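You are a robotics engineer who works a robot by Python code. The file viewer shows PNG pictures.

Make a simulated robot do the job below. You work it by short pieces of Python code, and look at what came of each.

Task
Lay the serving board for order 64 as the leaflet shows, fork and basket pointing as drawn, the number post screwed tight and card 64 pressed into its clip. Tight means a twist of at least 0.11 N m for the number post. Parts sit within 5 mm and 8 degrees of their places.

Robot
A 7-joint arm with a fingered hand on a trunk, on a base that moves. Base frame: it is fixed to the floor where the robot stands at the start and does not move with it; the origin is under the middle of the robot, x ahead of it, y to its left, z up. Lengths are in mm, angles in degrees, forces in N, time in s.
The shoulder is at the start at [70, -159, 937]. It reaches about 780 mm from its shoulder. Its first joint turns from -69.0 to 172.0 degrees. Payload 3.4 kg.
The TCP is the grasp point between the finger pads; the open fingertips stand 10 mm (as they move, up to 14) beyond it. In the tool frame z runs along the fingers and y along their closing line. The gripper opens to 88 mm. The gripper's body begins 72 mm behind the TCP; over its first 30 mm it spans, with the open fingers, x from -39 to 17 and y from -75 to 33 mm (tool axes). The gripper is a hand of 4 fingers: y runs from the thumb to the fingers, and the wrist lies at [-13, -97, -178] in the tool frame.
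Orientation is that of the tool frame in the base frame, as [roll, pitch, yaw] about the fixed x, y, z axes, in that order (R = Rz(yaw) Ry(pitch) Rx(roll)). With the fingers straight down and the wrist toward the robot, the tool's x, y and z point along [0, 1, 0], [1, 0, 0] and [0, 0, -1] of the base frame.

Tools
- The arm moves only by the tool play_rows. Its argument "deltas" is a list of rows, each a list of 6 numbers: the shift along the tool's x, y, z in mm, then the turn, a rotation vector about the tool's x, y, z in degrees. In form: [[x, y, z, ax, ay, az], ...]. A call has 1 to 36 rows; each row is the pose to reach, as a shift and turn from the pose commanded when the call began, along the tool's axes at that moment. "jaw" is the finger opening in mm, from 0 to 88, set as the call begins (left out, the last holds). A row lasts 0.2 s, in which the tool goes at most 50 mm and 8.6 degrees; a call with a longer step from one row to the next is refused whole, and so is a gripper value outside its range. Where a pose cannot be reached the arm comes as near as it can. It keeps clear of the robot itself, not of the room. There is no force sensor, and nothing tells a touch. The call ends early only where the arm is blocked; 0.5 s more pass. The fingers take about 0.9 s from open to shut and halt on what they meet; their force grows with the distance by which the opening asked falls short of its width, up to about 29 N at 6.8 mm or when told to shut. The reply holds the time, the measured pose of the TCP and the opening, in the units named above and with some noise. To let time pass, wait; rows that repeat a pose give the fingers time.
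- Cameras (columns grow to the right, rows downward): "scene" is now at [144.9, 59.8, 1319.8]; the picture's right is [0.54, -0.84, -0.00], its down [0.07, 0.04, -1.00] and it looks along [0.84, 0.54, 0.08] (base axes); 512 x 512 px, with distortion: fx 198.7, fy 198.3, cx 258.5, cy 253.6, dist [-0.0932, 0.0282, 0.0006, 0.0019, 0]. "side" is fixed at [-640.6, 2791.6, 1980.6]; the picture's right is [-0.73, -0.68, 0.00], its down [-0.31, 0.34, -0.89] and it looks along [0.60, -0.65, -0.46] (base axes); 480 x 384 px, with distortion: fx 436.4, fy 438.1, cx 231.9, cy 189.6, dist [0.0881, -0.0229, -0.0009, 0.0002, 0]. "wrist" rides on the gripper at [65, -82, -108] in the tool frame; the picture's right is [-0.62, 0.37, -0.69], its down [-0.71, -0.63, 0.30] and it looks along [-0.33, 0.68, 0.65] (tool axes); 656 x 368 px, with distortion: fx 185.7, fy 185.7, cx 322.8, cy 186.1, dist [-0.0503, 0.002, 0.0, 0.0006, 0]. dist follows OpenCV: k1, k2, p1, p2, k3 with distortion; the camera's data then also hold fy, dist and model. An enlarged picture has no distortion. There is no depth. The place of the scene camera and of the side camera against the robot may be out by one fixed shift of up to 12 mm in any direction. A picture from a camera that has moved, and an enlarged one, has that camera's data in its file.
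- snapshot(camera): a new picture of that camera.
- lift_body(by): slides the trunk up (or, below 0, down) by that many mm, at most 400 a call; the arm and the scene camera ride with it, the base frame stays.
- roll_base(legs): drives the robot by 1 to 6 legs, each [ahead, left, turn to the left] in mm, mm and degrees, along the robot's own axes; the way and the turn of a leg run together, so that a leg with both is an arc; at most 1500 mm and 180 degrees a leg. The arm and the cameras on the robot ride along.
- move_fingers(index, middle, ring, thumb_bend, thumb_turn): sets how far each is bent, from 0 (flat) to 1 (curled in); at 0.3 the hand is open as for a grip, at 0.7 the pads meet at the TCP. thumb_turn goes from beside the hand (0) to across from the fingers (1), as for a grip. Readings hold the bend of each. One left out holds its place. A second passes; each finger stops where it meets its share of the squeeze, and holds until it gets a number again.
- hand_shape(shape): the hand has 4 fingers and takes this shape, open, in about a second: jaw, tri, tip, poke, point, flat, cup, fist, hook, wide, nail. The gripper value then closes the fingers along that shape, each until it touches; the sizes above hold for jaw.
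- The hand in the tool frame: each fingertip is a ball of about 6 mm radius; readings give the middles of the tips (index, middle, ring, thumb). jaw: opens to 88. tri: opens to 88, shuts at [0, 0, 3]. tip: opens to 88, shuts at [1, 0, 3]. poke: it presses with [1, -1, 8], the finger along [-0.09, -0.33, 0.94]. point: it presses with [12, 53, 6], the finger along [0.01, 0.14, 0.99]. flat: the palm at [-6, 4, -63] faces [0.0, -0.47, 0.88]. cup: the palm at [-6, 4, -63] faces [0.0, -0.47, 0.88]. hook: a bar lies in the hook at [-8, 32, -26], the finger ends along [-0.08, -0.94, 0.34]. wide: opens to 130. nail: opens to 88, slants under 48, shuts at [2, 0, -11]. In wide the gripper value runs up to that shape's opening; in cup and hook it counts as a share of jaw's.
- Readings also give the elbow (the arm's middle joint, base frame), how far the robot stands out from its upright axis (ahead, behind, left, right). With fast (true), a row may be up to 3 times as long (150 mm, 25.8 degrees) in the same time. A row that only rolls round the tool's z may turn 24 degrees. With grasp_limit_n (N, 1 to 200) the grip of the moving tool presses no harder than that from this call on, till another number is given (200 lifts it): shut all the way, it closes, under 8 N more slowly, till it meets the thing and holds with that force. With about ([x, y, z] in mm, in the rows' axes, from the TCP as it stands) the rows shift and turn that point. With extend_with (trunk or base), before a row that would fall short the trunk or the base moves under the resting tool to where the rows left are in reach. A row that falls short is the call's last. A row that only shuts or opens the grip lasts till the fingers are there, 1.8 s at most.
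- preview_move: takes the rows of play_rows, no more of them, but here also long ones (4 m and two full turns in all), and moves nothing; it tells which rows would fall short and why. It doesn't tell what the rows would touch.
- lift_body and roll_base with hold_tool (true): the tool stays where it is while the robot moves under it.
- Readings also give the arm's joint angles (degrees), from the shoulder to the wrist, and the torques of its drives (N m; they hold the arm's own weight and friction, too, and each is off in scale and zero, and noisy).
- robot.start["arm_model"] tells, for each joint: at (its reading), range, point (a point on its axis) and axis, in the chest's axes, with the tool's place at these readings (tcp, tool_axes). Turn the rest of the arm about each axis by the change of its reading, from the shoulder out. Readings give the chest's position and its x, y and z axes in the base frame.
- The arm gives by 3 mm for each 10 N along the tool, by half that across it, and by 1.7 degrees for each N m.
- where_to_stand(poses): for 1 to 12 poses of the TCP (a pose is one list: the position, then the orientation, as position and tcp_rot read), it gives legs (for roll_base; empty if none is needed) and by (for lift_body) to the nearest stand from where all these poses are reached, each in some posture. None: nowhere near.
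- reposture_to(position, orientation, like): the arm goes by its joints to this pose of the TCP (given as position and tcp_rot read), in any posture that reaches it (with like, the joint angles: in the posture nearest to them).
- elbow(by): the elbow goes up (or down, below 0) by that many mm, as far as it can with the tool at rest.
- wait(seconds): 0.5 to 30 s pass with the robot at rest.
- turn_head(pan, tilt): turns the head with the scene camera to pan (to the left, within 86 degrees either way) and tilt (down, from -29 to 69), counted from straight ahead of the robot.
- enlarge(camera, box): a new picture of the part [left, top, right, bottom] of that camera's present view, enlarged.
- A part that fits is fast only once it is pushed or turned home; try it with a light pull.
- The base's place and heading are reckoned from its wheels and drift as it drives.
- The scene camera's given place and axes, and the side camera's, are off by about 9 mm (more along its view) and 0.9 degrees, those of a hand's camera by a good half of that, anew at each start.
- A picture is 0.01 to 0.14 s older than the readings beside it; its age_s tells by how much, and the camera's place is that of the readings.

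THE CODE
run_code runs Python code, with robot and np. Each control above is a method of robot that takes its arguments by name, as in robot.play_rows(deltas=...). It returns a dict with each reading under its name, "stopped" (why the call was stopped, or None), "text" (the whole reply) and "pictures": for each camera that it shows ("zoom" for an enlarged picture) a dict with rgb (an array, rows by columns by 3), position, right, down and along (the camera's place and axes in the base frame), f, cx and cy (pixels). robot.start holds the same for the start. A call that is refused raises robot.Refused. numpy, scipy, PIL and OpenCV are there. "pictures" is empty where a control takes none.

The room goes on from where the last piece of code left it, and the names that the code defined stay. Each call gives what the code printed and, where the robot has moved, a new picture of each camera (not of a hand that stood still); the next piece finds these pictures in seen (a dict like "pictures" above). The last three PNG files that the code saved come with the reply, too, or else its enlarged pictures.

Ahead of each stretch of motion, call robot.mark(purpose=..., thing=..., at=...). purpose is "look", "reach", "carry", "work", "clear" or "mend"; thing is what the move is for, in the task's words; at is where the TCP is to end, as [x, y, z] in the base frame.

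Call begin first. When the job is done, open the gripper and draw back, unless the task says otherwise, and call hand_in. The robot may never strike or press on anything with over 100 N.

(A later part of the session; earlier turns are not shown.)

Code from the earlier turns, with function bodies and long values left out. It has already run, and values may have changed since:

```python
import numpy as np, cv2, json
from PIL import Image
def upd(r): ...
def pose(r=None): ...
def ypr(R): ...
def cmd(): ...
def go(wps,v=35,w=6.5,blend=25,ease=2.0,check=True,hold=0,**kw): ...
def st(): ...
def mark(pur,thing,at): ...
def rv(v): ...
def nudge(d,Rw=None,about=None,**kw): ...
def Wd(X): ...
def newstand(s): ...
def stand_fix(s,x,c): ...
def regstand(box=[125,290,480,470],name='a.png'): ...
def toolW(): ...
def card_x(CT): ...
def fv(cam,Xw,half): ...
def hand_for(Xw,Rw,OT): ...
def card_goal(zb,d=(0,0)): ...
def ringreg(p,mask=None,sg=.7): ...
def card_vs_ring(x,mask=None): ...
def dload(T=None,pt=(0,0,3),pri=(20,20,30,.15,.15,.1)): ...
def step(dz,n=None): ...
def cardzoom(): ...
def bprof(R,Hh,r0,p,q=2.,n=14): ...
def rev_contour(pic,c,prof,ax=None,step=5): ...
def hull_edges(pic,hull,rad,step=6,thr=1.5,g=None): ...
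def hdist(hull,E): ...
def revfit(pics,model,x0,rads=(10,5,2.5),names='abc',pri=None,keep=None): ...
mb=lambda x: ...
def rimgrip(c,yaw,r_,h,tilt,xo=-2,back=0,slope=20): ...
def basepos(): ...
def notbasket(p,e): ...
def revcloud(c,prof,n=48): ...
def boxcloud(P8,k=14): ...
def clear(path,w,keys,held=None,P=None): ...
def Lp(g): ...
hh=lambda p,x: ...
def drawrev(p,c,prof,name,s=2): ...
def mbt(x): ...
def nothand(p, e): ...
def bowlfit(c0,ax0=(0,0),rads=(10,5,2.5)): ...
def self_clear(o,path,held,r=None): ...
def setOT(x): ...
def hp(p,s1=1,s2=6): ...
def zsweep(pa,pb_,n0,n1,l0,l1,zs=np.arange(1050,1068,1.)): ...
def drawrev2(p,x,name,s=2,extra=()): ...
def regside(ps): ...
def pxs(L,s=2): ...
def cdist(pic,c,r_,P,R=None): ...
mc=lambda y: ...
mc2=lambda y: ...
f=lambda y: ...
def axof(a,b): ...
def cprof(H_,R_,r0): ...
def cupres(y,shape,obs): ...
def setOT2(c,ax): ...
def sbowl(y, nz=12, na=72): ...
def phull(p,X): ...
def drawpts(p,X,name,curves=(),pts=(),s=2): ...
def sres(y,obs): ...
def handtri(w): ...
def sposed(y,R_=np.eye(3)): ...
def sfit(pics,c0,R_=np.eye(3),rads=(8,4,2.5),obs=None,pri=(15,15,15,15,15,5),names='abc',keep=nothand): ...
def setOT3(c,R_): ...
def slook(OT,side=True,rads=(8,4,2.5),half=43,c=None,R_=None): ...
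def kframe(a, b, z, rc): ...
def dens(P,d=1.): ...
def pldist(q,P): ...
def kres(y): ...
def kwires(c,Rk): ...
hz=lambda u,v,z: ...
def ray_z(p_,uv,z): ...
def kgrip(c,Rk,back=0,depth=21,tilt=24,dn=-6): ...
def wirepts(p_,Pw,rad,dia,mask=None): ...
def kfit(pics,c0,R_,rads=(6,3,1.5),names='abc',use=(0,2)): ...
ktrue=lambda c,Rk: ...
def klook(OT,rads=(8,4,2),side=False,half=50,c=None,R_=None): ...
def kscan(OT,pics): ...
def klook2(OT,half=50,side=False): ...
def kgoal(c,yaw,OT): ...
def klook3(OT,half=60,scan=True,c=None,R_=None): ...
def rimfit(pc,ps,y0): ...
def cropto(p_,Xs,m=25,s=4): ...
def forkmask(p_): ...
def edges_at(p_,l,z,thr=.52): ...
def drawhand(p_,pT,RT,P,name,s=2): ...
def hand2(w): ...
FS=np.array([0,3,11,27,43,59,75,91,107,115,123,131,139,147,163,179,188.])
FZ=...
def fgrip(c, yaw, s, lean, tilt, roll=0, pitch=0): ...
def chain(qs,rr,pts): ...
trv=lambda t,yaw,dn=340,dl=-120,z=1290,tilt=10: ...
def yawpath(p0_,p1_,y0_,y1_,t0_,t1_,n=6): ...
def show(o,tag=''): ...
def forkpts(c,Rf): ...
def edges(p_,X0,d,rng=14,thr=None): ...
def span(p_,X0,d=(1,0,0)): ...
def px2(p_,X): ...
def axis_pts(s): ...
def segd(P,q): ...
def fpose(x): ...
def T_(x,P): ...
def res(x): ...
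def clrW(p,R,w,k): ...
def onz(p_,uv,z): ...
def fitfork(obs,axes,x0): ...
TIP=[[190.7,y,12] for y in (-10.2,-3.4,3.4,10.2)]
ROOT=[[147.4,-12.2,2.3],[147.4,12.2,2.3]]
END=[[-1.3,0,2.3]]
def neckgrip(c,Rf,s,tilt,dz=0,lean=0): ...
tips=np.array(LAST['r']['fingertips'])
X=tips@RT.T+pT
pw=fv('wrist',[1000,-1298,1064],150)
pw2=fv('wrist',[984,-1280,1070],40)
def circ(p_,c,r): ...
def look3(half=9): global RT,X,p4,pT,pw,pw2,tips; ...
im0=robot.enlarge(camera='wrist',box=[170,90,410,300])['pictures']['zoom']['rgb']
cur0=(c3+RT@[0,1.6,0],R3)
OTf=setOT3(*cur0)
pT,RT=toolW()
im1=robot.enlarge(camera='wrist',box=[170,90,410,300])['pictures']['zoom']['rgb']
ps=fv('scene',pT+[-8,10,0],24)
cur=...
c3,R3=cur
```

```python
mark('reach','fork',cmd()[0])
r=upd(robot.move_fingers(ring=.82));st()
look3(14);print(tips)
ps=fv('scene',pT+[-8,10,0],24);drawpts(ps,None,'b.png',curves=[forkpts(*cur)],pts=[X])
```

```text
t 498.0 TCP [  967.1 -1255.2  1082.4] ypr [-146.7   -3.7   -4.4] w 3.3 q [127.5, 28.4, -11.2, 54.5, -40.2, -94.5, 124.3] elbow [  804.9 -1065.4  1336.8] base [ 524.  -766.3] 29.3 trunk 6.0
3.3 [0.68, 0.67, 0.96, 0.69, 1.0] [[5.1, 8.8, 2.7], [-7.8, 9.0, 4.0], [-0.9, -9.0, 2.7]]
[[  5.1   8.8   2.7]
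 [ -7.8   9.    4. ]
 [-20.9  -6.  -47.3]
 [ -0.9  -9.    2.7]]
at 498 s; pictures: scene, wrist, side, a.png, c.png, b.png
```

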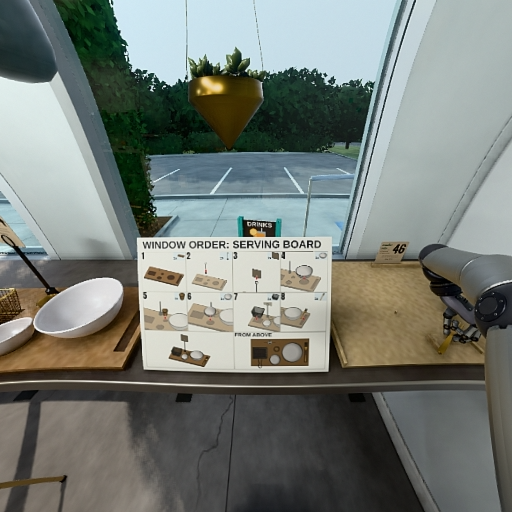

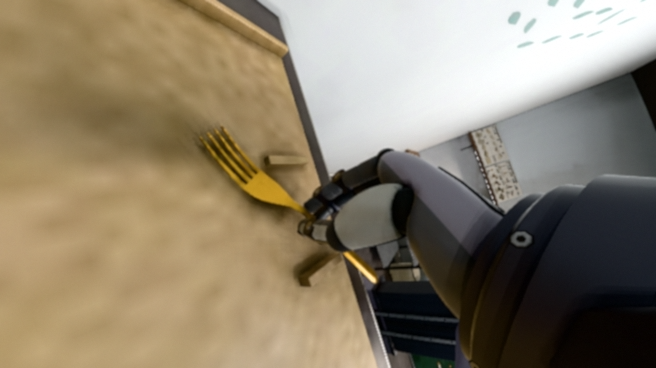

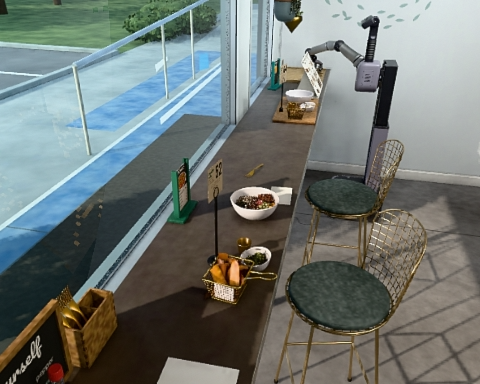

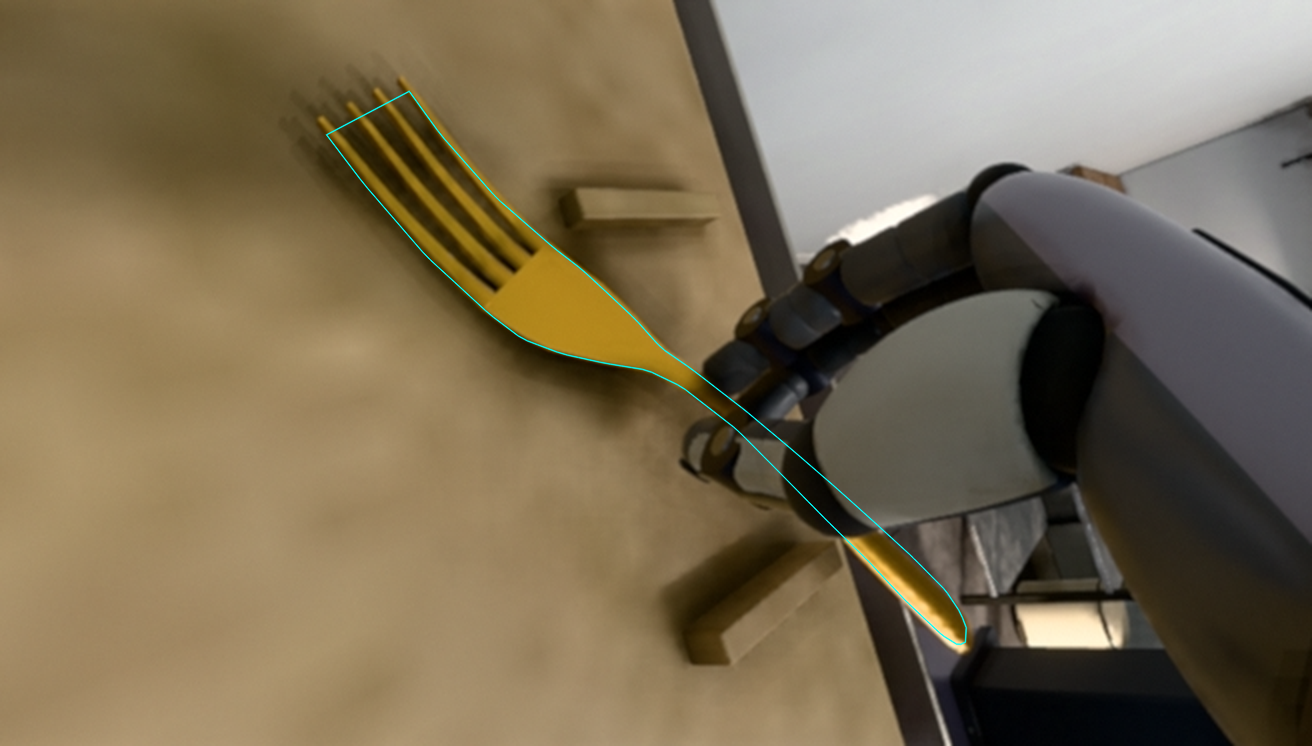

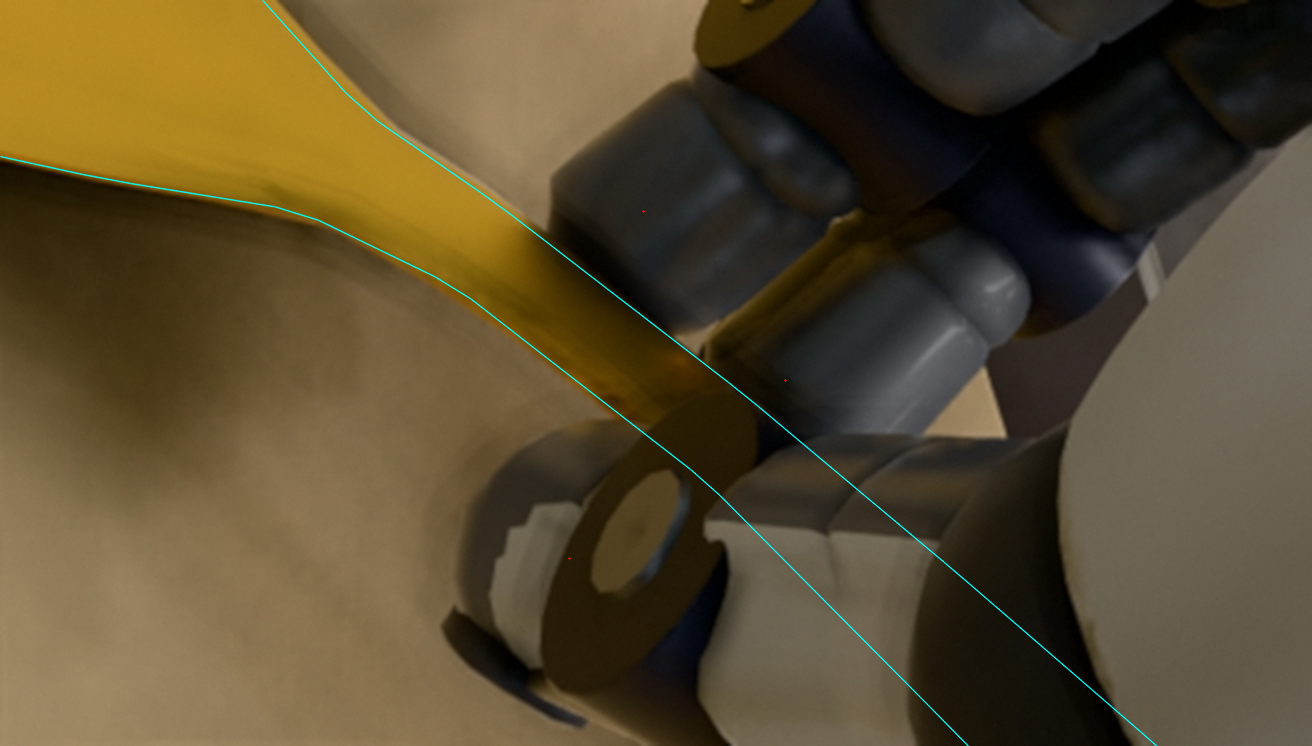

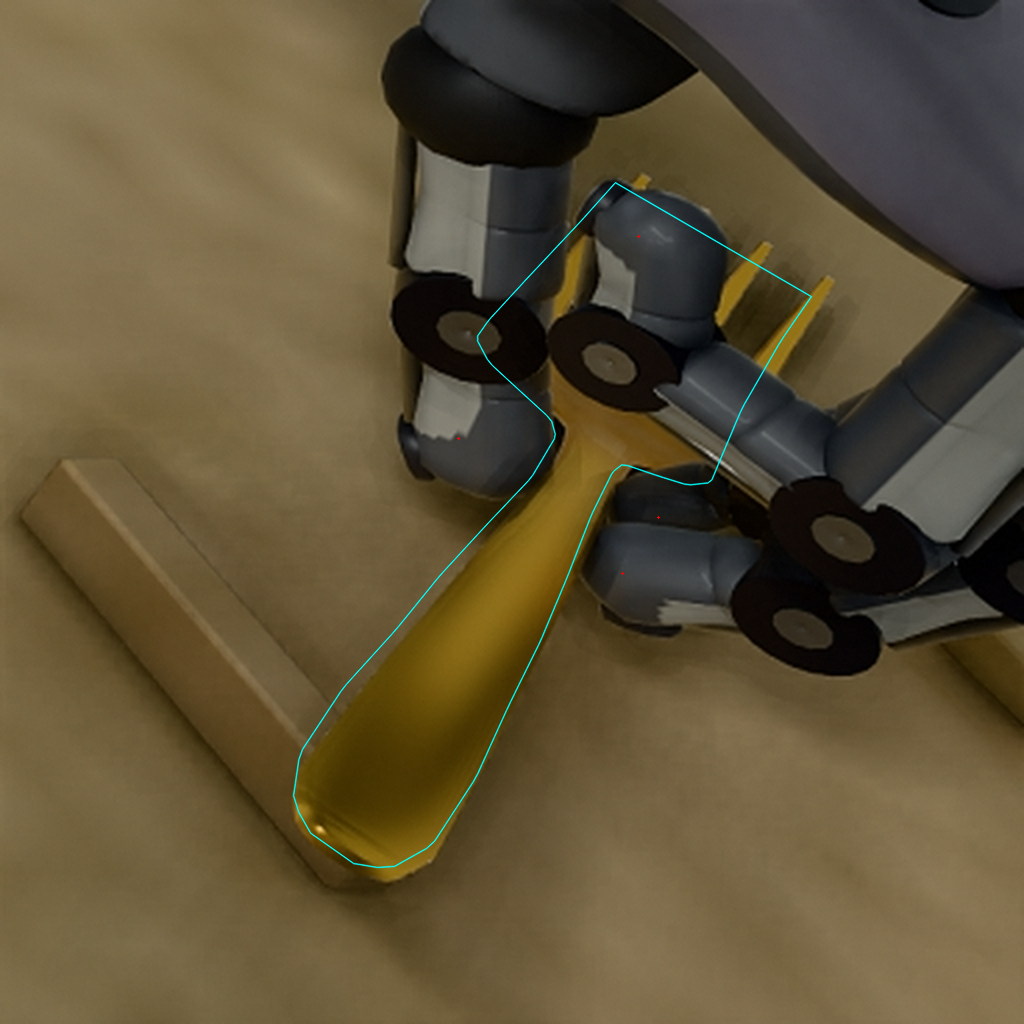

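```python
print(r['text']);print(r['stopped'])
print(robot.start['text'][:200] if 'text' in robot.start else robot.start.keys())
```

```text
time: 498.0
position: [1454.4, -629.0, 1082.4]
tcp_rot: [176.3, 4.4, -28.0]
width: 3.3
shape: fingers
bend: [0.68, 0.67, 0.96, 0.69, 1.0]
fingertips: [[5.1, 8.8, 2.7], [-7.8, 9.0, 4.0], [-20.9, -6.0, -47.3], [-0.9, -9.0, 2.7]]
joint angles: [127.5, 28.4, -11.2, 54.5, -40.2, -94.5, 124.3]
joint torques: [10.7, -6.2, 0.85, -3.42, -0.34, -0.35, 0.07]
elbow: [1220.5, -541.6, 1336.8]
trunk travel left (down, up): [-834.0, 6.0]
robot x, y, heading: [829.8, -416.2, 29.3]
stands out: [589.0, 251.0, 257.0, 522.0]
chest position: [834.6, -422.9, 1210.9]
chest axes: [[0.8718, 0.4898, -0.0008], [-0.4898, 0.8718, 0.0016], [0.0015, -0.001, 1.0]]
head pan, tilt: [0.0, 31.9]
None
time: 0.0
position: [405.5, -39.3, 1261.7]
tcp_rot: [-179.9, -0.2, 90.1]
width: 87.8
shape: jaw
bend: [0.3, 0.3, 0.3, 0.3, 0.97]
fingertips: [[4.3, 49.5, 1.6], [-9.4, 50.1, 3.2], [-23.1, 49.9, -0.3],
at 498 s; pictures: none, as the robot has not moved
```

```python
r=upd(robot.wait(seconds=1.0))
print(r['time'],r['bend'],r['fingertips'],r['width'])
```

```text
499.0 [0.68, 0.67, 0.95, 0.69, 1.0] [[5.1, 8.8, 2.7], [-7.8, 9.0, 4.0], [-20.9, -6.0, -47.3], [-0.9, -9.0, 2.7]] 3.3
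at 499 s; pictures: scene, wrist, side
```

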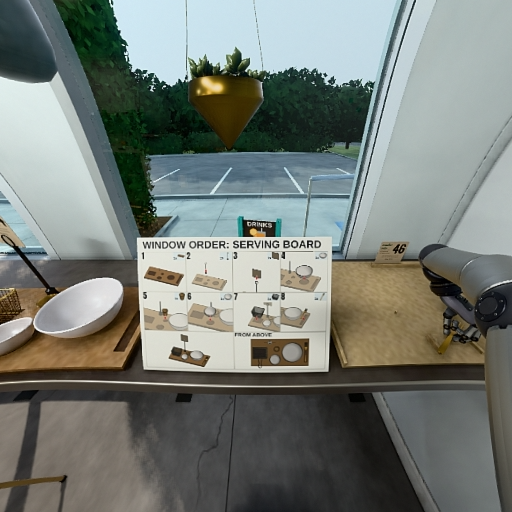

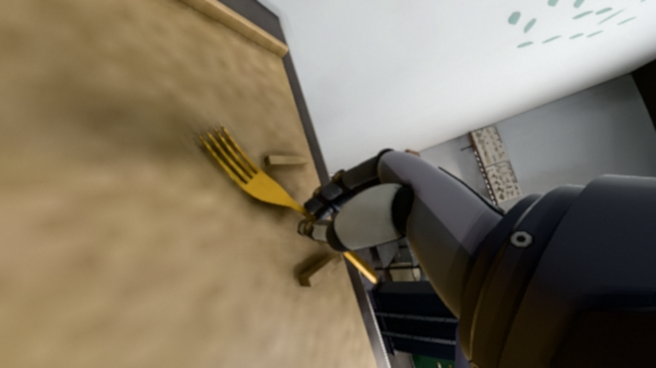

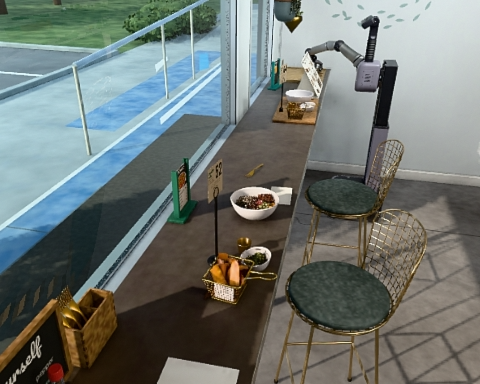

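```python
ps_old=ps
ps=fv('scene',pT+[-8,10,0],24)
Image.fromarray(np.hstack([ps_old['rgb'],ps['rgb']])).resize((2048,1024),Image.LANCZOS).save('a.png')
```

```text
at 499 s; pictures: none, as the robot has not moved
```

```python
print(ps_old['rgb'].shape,ps['rgb'].shape)
Image.fromarray(np.hstack([ps_old['rgb'],ps['rgb']])).save('b.png')
d=np.abs(ps_old['rgb'].astype(float)/ps_old['rgb'].mean()-ps['rgb']/ps['rgb'].mean()).mean(2)
Image.fromarray(np.clip(d*400,0,255).astype(np.uint8)).convert('RGB').save('c.png')
```

```text
(512, 512, 3) (512, 512, 3)
at 499 s; pictures: b.png, c.png
```

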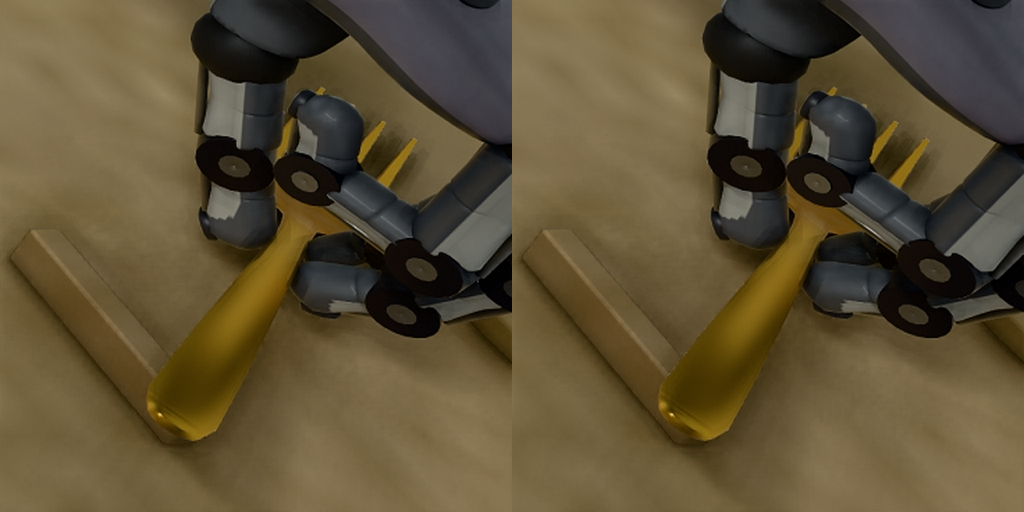

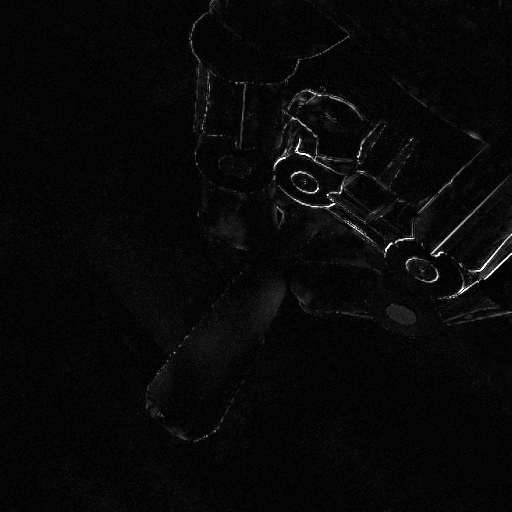

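```python
r=upd(robot.move_fingers(index=.68,middle=.677,thumb_bend=.688,ring=.82));print(r['time'],r['bend'],r['fingertips'])
r=upd(robot.play_rows(deltas=[[0]*6]*2,grasp_limit_n=8));print(r['time'],r['bend'],r['fingertips'],r['shape'])
look3(14)
ps=fv('scene',pT+[-8,10,0],24);drawpts(ps,None,'b.png',curves=[forkpts(*cur)],pts=[X])
```

```text
499.9 [0.69, 0.67, 0.94, 0.68, 1.0] [[5.1, 8.8, 2.7], [-7.8, 9.0, 4.0], [-20.9, -5.6, -44.9], [-0.7, -8.7, 2.1]]
500.8 [0.69, 0.67, 0.92, 0.68, 1.0] [[5.1, 8.8, 2.7], [-8.3, 9.5, 3.7], [-21.3, -7.4, -41.1], [-0.7, -8.7, 2.1]] fingers
2.5 [0.69, 0.67, 0.92, 0.68, 1.0] [[5.1, 8.8, 2.7], [-8.3, 9.5, 3.7], [-0.7, -8.7, 2.1]]
at 501 s; pictures: scene, wrist, side, a.png, c.png, b.png
```

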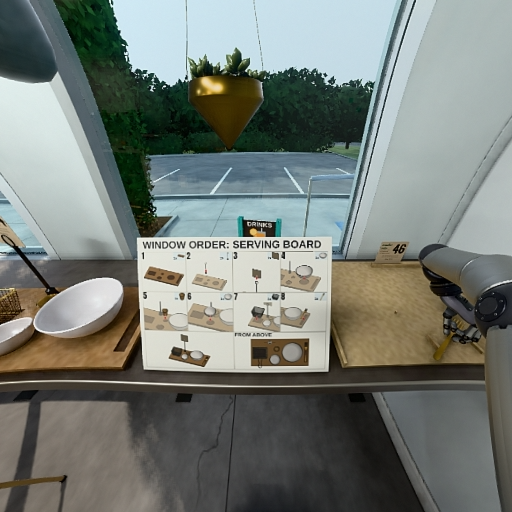

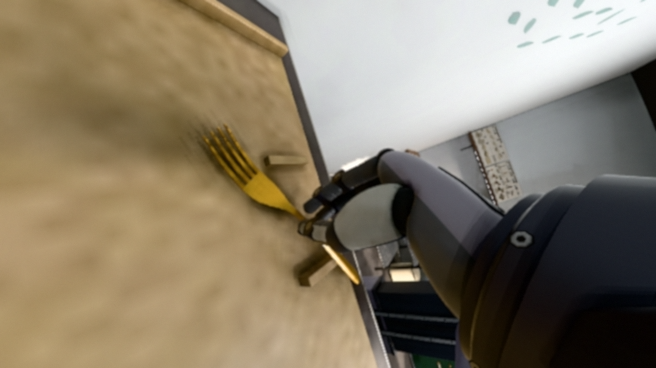

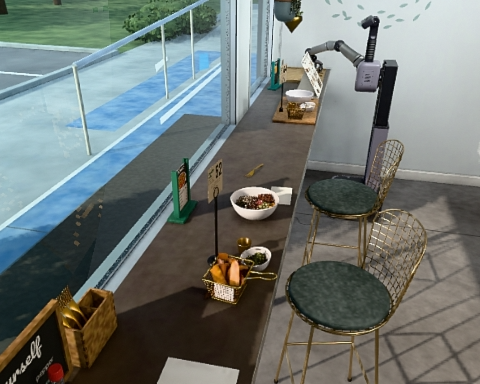

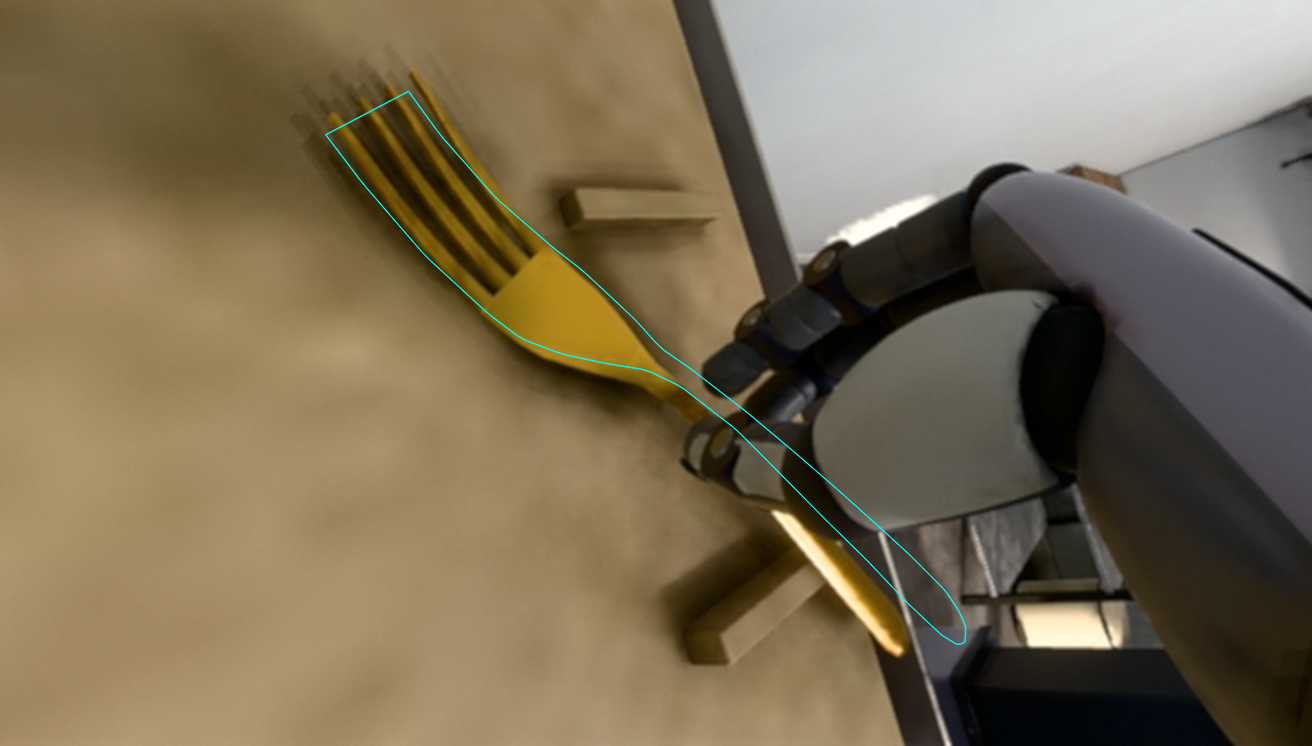

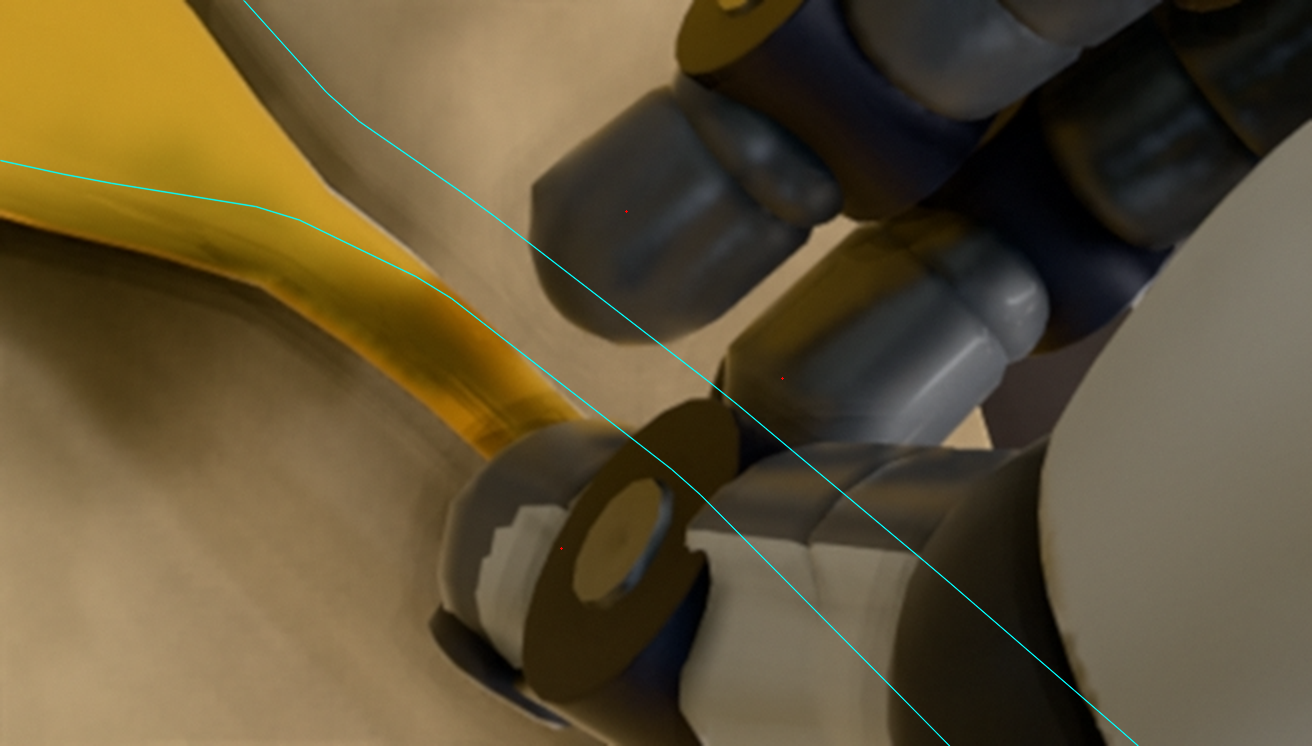

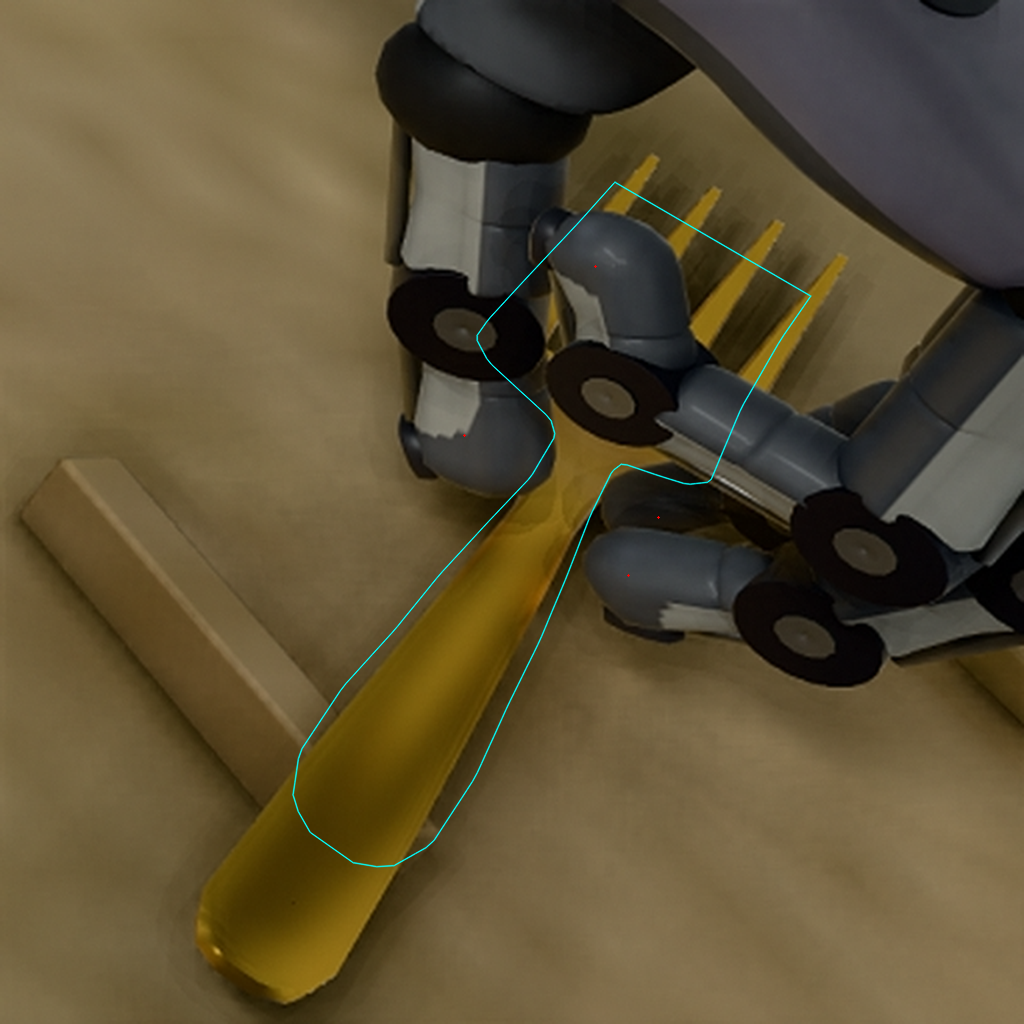

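```python
xF,cur=fitfork([(pw,TIP,[(413,73),(389,86),(360,100),(331,115)]),(pw,ROOT,[(549,250),(482,312)]),(ps,END,[(232,980)]),(pw,END,[(903,654)]),(ps,TIP,[(843,257),(779,222),(717,189),(656,156)])],
  [(pw2,(40,125),[(296,238),(420,320),(520,420)]),(ps,(0,125),[(330,840),(420,705),(500,580),(545,520)])],[968,-1261,1071,-56,5,0])
c3,R3=cur
for s in (78,85,92,99,106): print(s,RT.T@(c3+R3@[s,0,np.interp(s,FS,FZ)]-pT))
drawpts(pw,None,'a.png',curves=[forkpts(*cur)]);drawpts(ps,None,'b.png',curves=[forkpts(*cur)],pts=[X])
print(cmd()[0],pose()[0],pT)
```

```text
[  965.6 -1259.3  1072.4   -56.1     3.8     2.4] [ -1.  -5.  -1.  -5.   1.  -5.   1.  -5.   3.  -5.   7.  -1.  -8.   4.
  -2. -14.  -5.   5.  -5.   4.  -6.   2.  -7.   0.   8.  -1.   5.  -5.
  -3.   1.  -4.]
0 [  926.6 -1200.7  1070. ] [-97.    1.8  20.2]
42 [  950.  -1235.9  1072.1] [-55.1   1.6  14.8]
70 [  965.6 -1259.3  1072.6] [-27.1   1.3  12.1]
90 [  976.7 -1276.   1072.7] [-7.1  1.1 10.5]
145 [ 1007.3 -1320.8  1059.5] [48.  -0.9 19.4]
190 [ 1032.3 -1358.8  1066.2] [92.9 -0.7  9.1]
78 [-19.1   1.2  11.4]
85 [-12.1   1.2  10.9]
92 [-5.1  1.1 10.4]
99 [ 1.9  0.9 10.7]
106 [ 8.9  0.8 10.9]
[  966.  -1252.7  1083.4] [  967.  -1255.2  1082.5] [  982.5 -1281.6  1082.5]
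at 501 s; pictures: a.png, b.png
```

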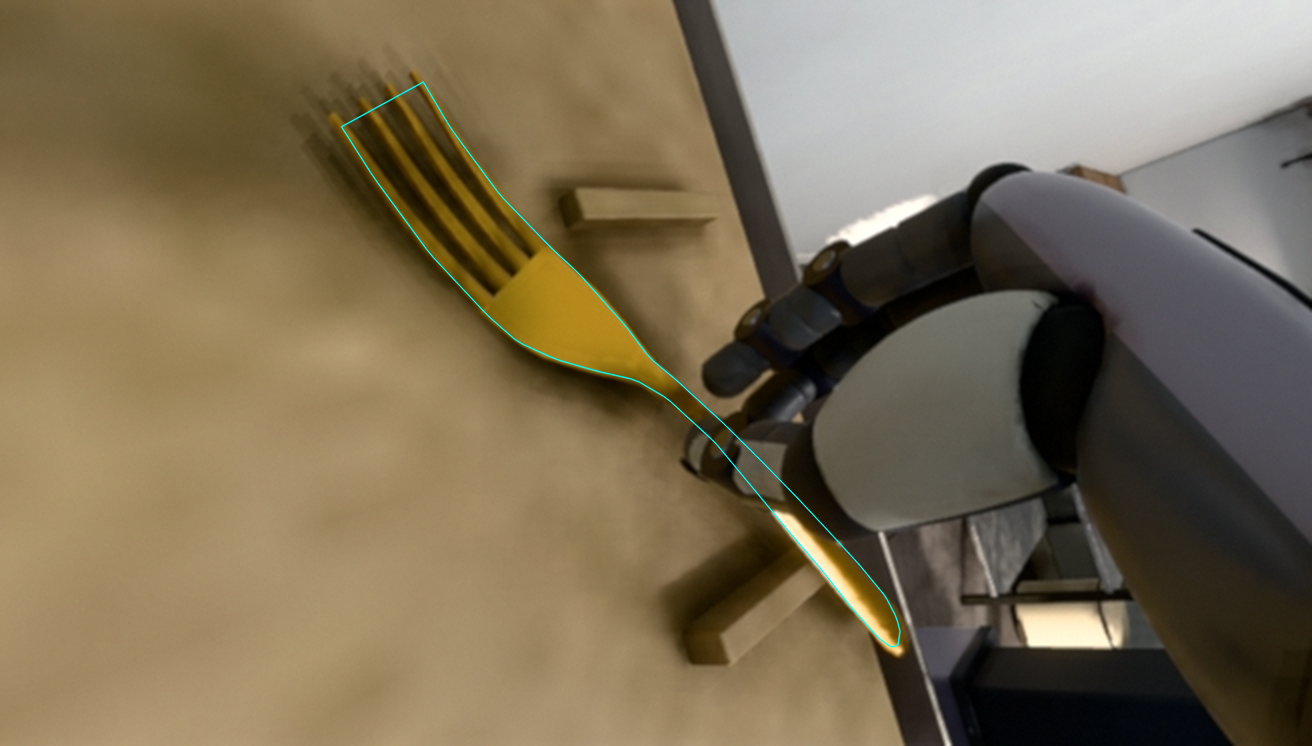

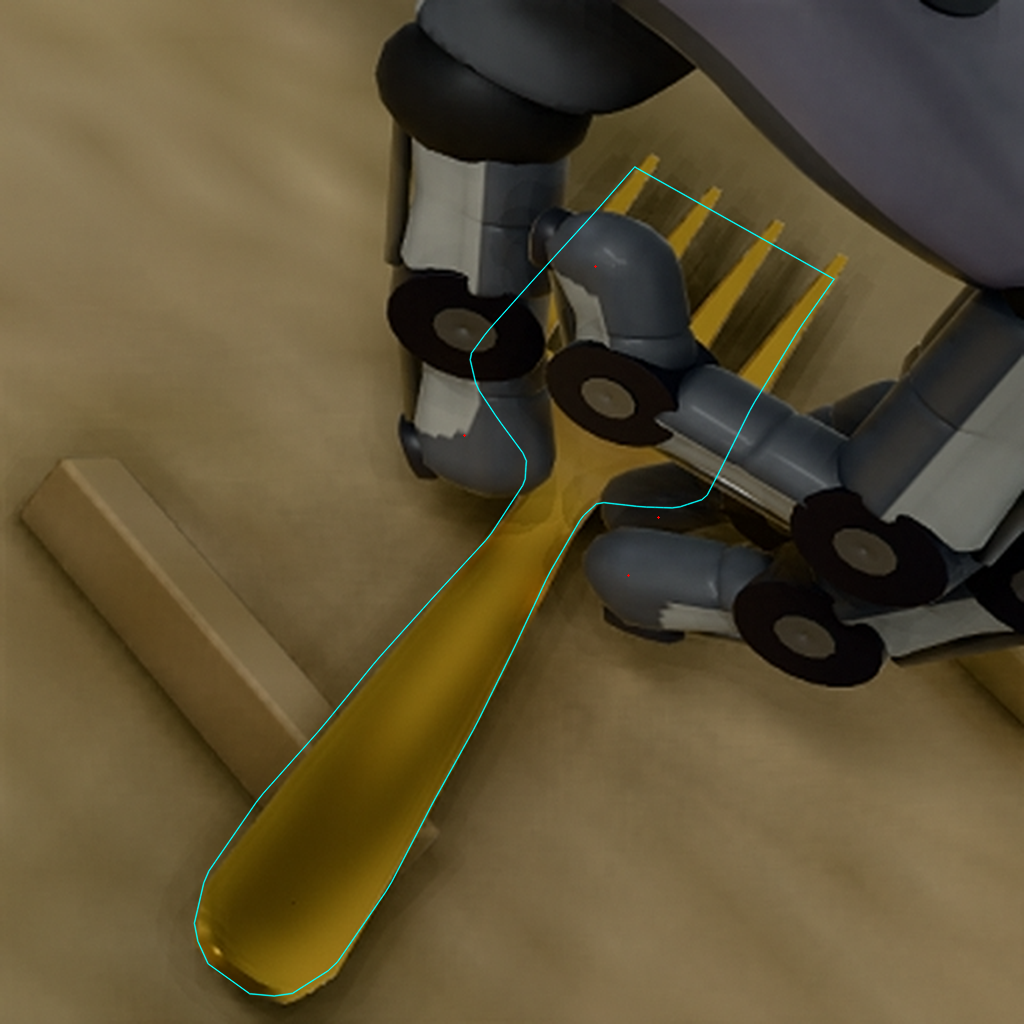

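```python
p_,R_=cmd()
Rw=rv(R_[:,1]*3.0)
if ypr(Rw@R_)[2]>ypr(R_)[2]: Rw=Rw.T
tg=(p_+R_[:,1]*0.7+[0,0,-9.3],Rw@R_);print(ypr(tg[1]))
mark('mend','fork',tg[0])
r=upd(robot.move_fingers(index=.645,middle=.645,thumb_bend=.65,ring=.80));print(r['time'],r['bend'],r['fingertips'])
assert r['fingertips'][0][1]-r['fingertips'][3][1]>19.5
go([tg],v=4,w=3,ease=1,grasp_limit_n=4.5)
c3=c3+[0,0,-1.2];cur=(c3,R3)
look3(14);print(tips)
for s in (72,90,97,104): print(s,RT.T@(c3+R3@[s,0,np.interp(s,FS,FZ)]-pT))
```

```text
[-146.8   -4.    -7.5]
502.2 [0.64, 0.64, 0.88, 0.65, 1.0] [[4.9, 11.8, 2.8], [-9.3, 13.4, 2.3], [-20.6, -9.6, -33.5], [-0.8, -12.1, 1.2]]
t 503.6 TCP [  966.6 -1254.9  1074.8] ypr [-146.6   -3.9   -7.6] w 10.1 q [124.1, 29.3, -10.2, 50.4, -39.0, -96.9, 121.2] elbow [  810.7 -1070.1  1322.7] base [ 524.  -766.3] 29.3 trunk 6.0
10.1 [0.64, 0.64, 0.87, 0.65, 1.0] [[4.9, 11.8, 2.8], [-9.3, 13.4, 2.3], [-0.8, -12.1, 1.2]]
[[  4.9  11.8   2.8]
 [ -9.3  13.4   2.3]
 [-20.9  -9.6 -33. ]
 [ -0.8 -12.1   1.2]]
72 [-24.8   1.5   6.8]
90 [-6.9  1.4  4.3]
97 [0.1 1.2 4.1]
104 [7.1 1.1 4. ]
at 504 s; pictures: scene, wrist, side, a.png, b.png, c.png
```

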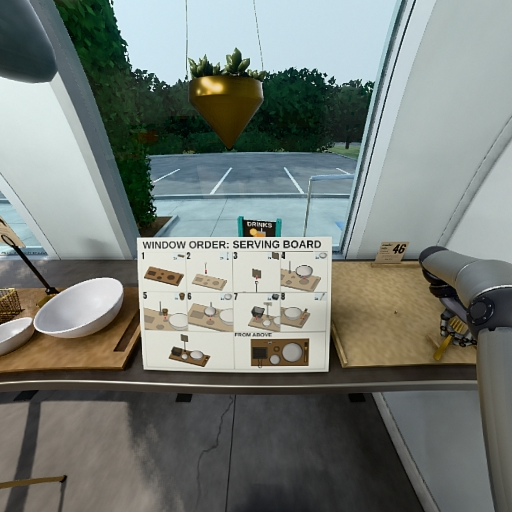

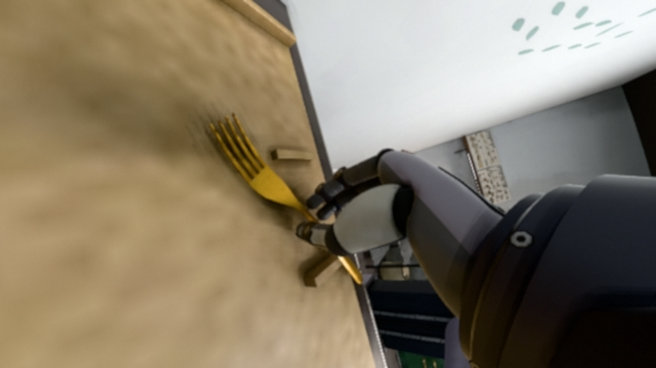

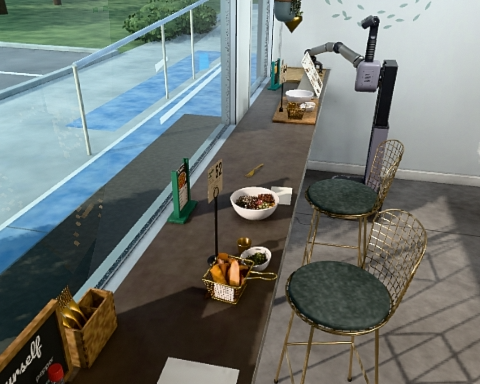

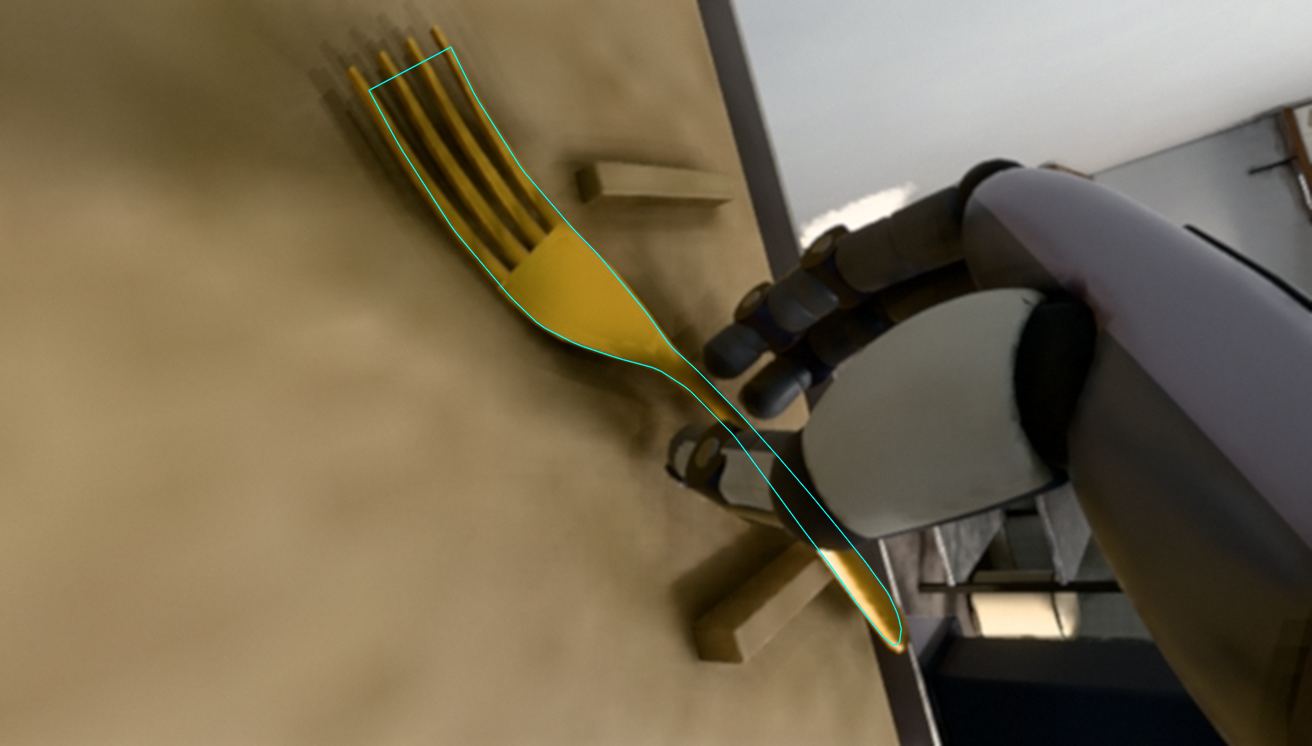

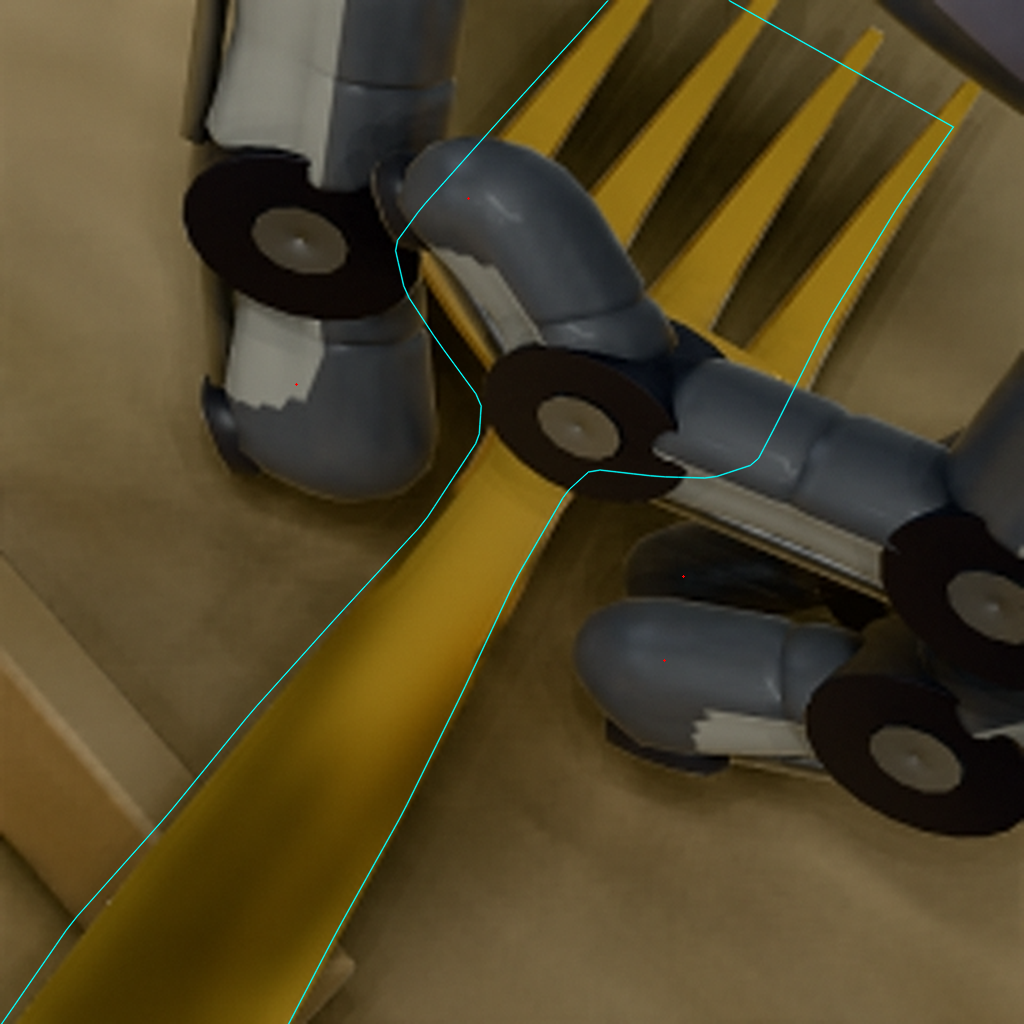

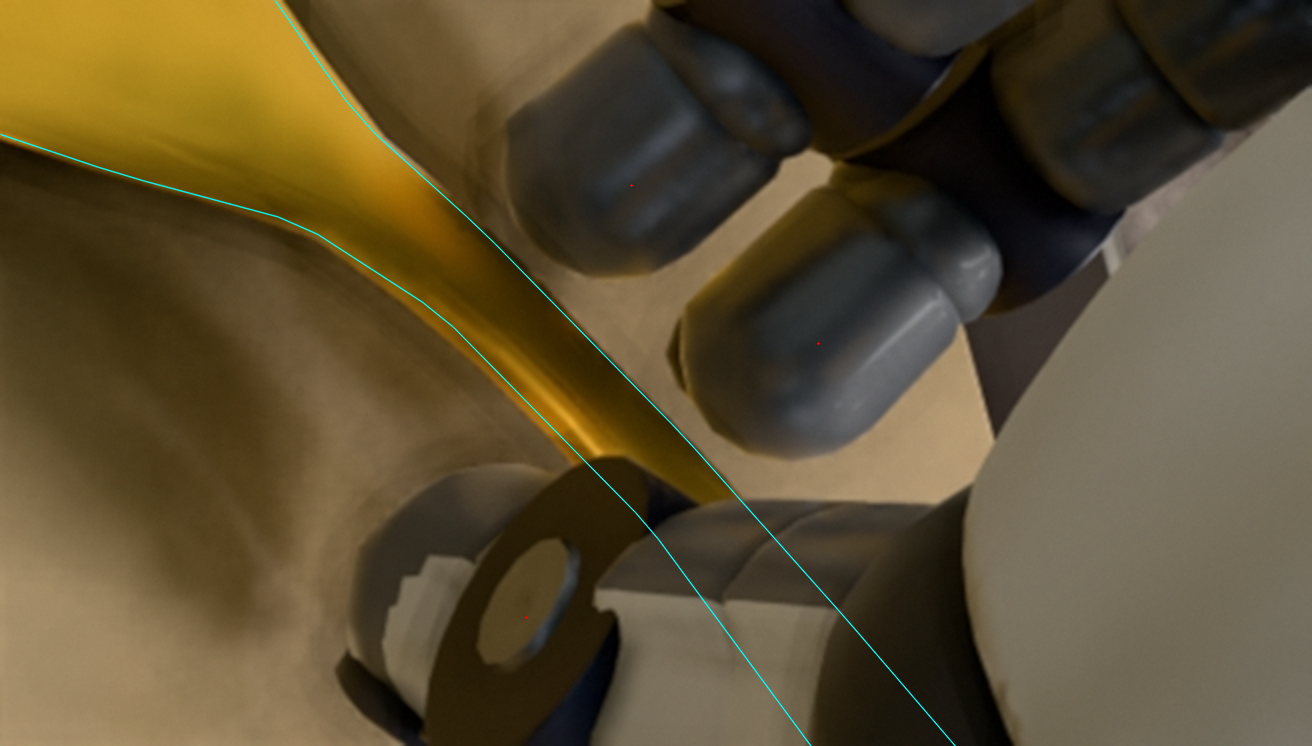

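```python
p_,R_=cmd()
mark('reach','fork',p_+[0,0,-1.8])
nudge(R_[:,1]*0.9+[0,0,-1.8],v=4,ease=1)
pT,RT=toolW();nk=RT.T@(c3+R3@[97,0,10.7]-pT);print(nk)
assert 1.3<nk[2]<3.2
r=upd(robot.move_fingers(index=.694,middle=.694,thumb_bend=.698));st()
look3(14);print(tips)
```

```text
t 504.5 TCP [  966.8 -1255.2  1072.5] ypr [-146.6   -3.9   -7.6] w 10.1 q [123.9, 29.4, -10.1, 50.5, -39.0, -96.6, 121.3] elbow [  809.9 -1069.3  1325.7] base [ 524.  -766.3] 29.3 trunk 6.0
[-0.6  1.3  1.9]
t 505.8 TCP [  966.7 -1255.2  1072.4] ypr [-146.6   -3.9   -7.6] w 2.1 q [123.9, 29.4, -10.1, 50.5, -39.0, -96.6, 121.3] elbow [  809.9 -1069.3  1325.7] base [ 524.  -766.3] 29.3 trunk 6.0
2.1 [0.67, 0.67, 0.87, 0.7, 1.0] [[4.4, 9.2, 4.9], [-8.7, 9.0, 3.4], [-0.1, -7.2, 2.6]]
[[  4.4   9.2   4.9]
 [ -8.7   9.    3.4]
 [-20.9  -9.6 -33. ]
 [ -0.1  -7.2   2.6]]
at 506 s; pictures: scene, wrist, side, a.png, b.png, c.png
```

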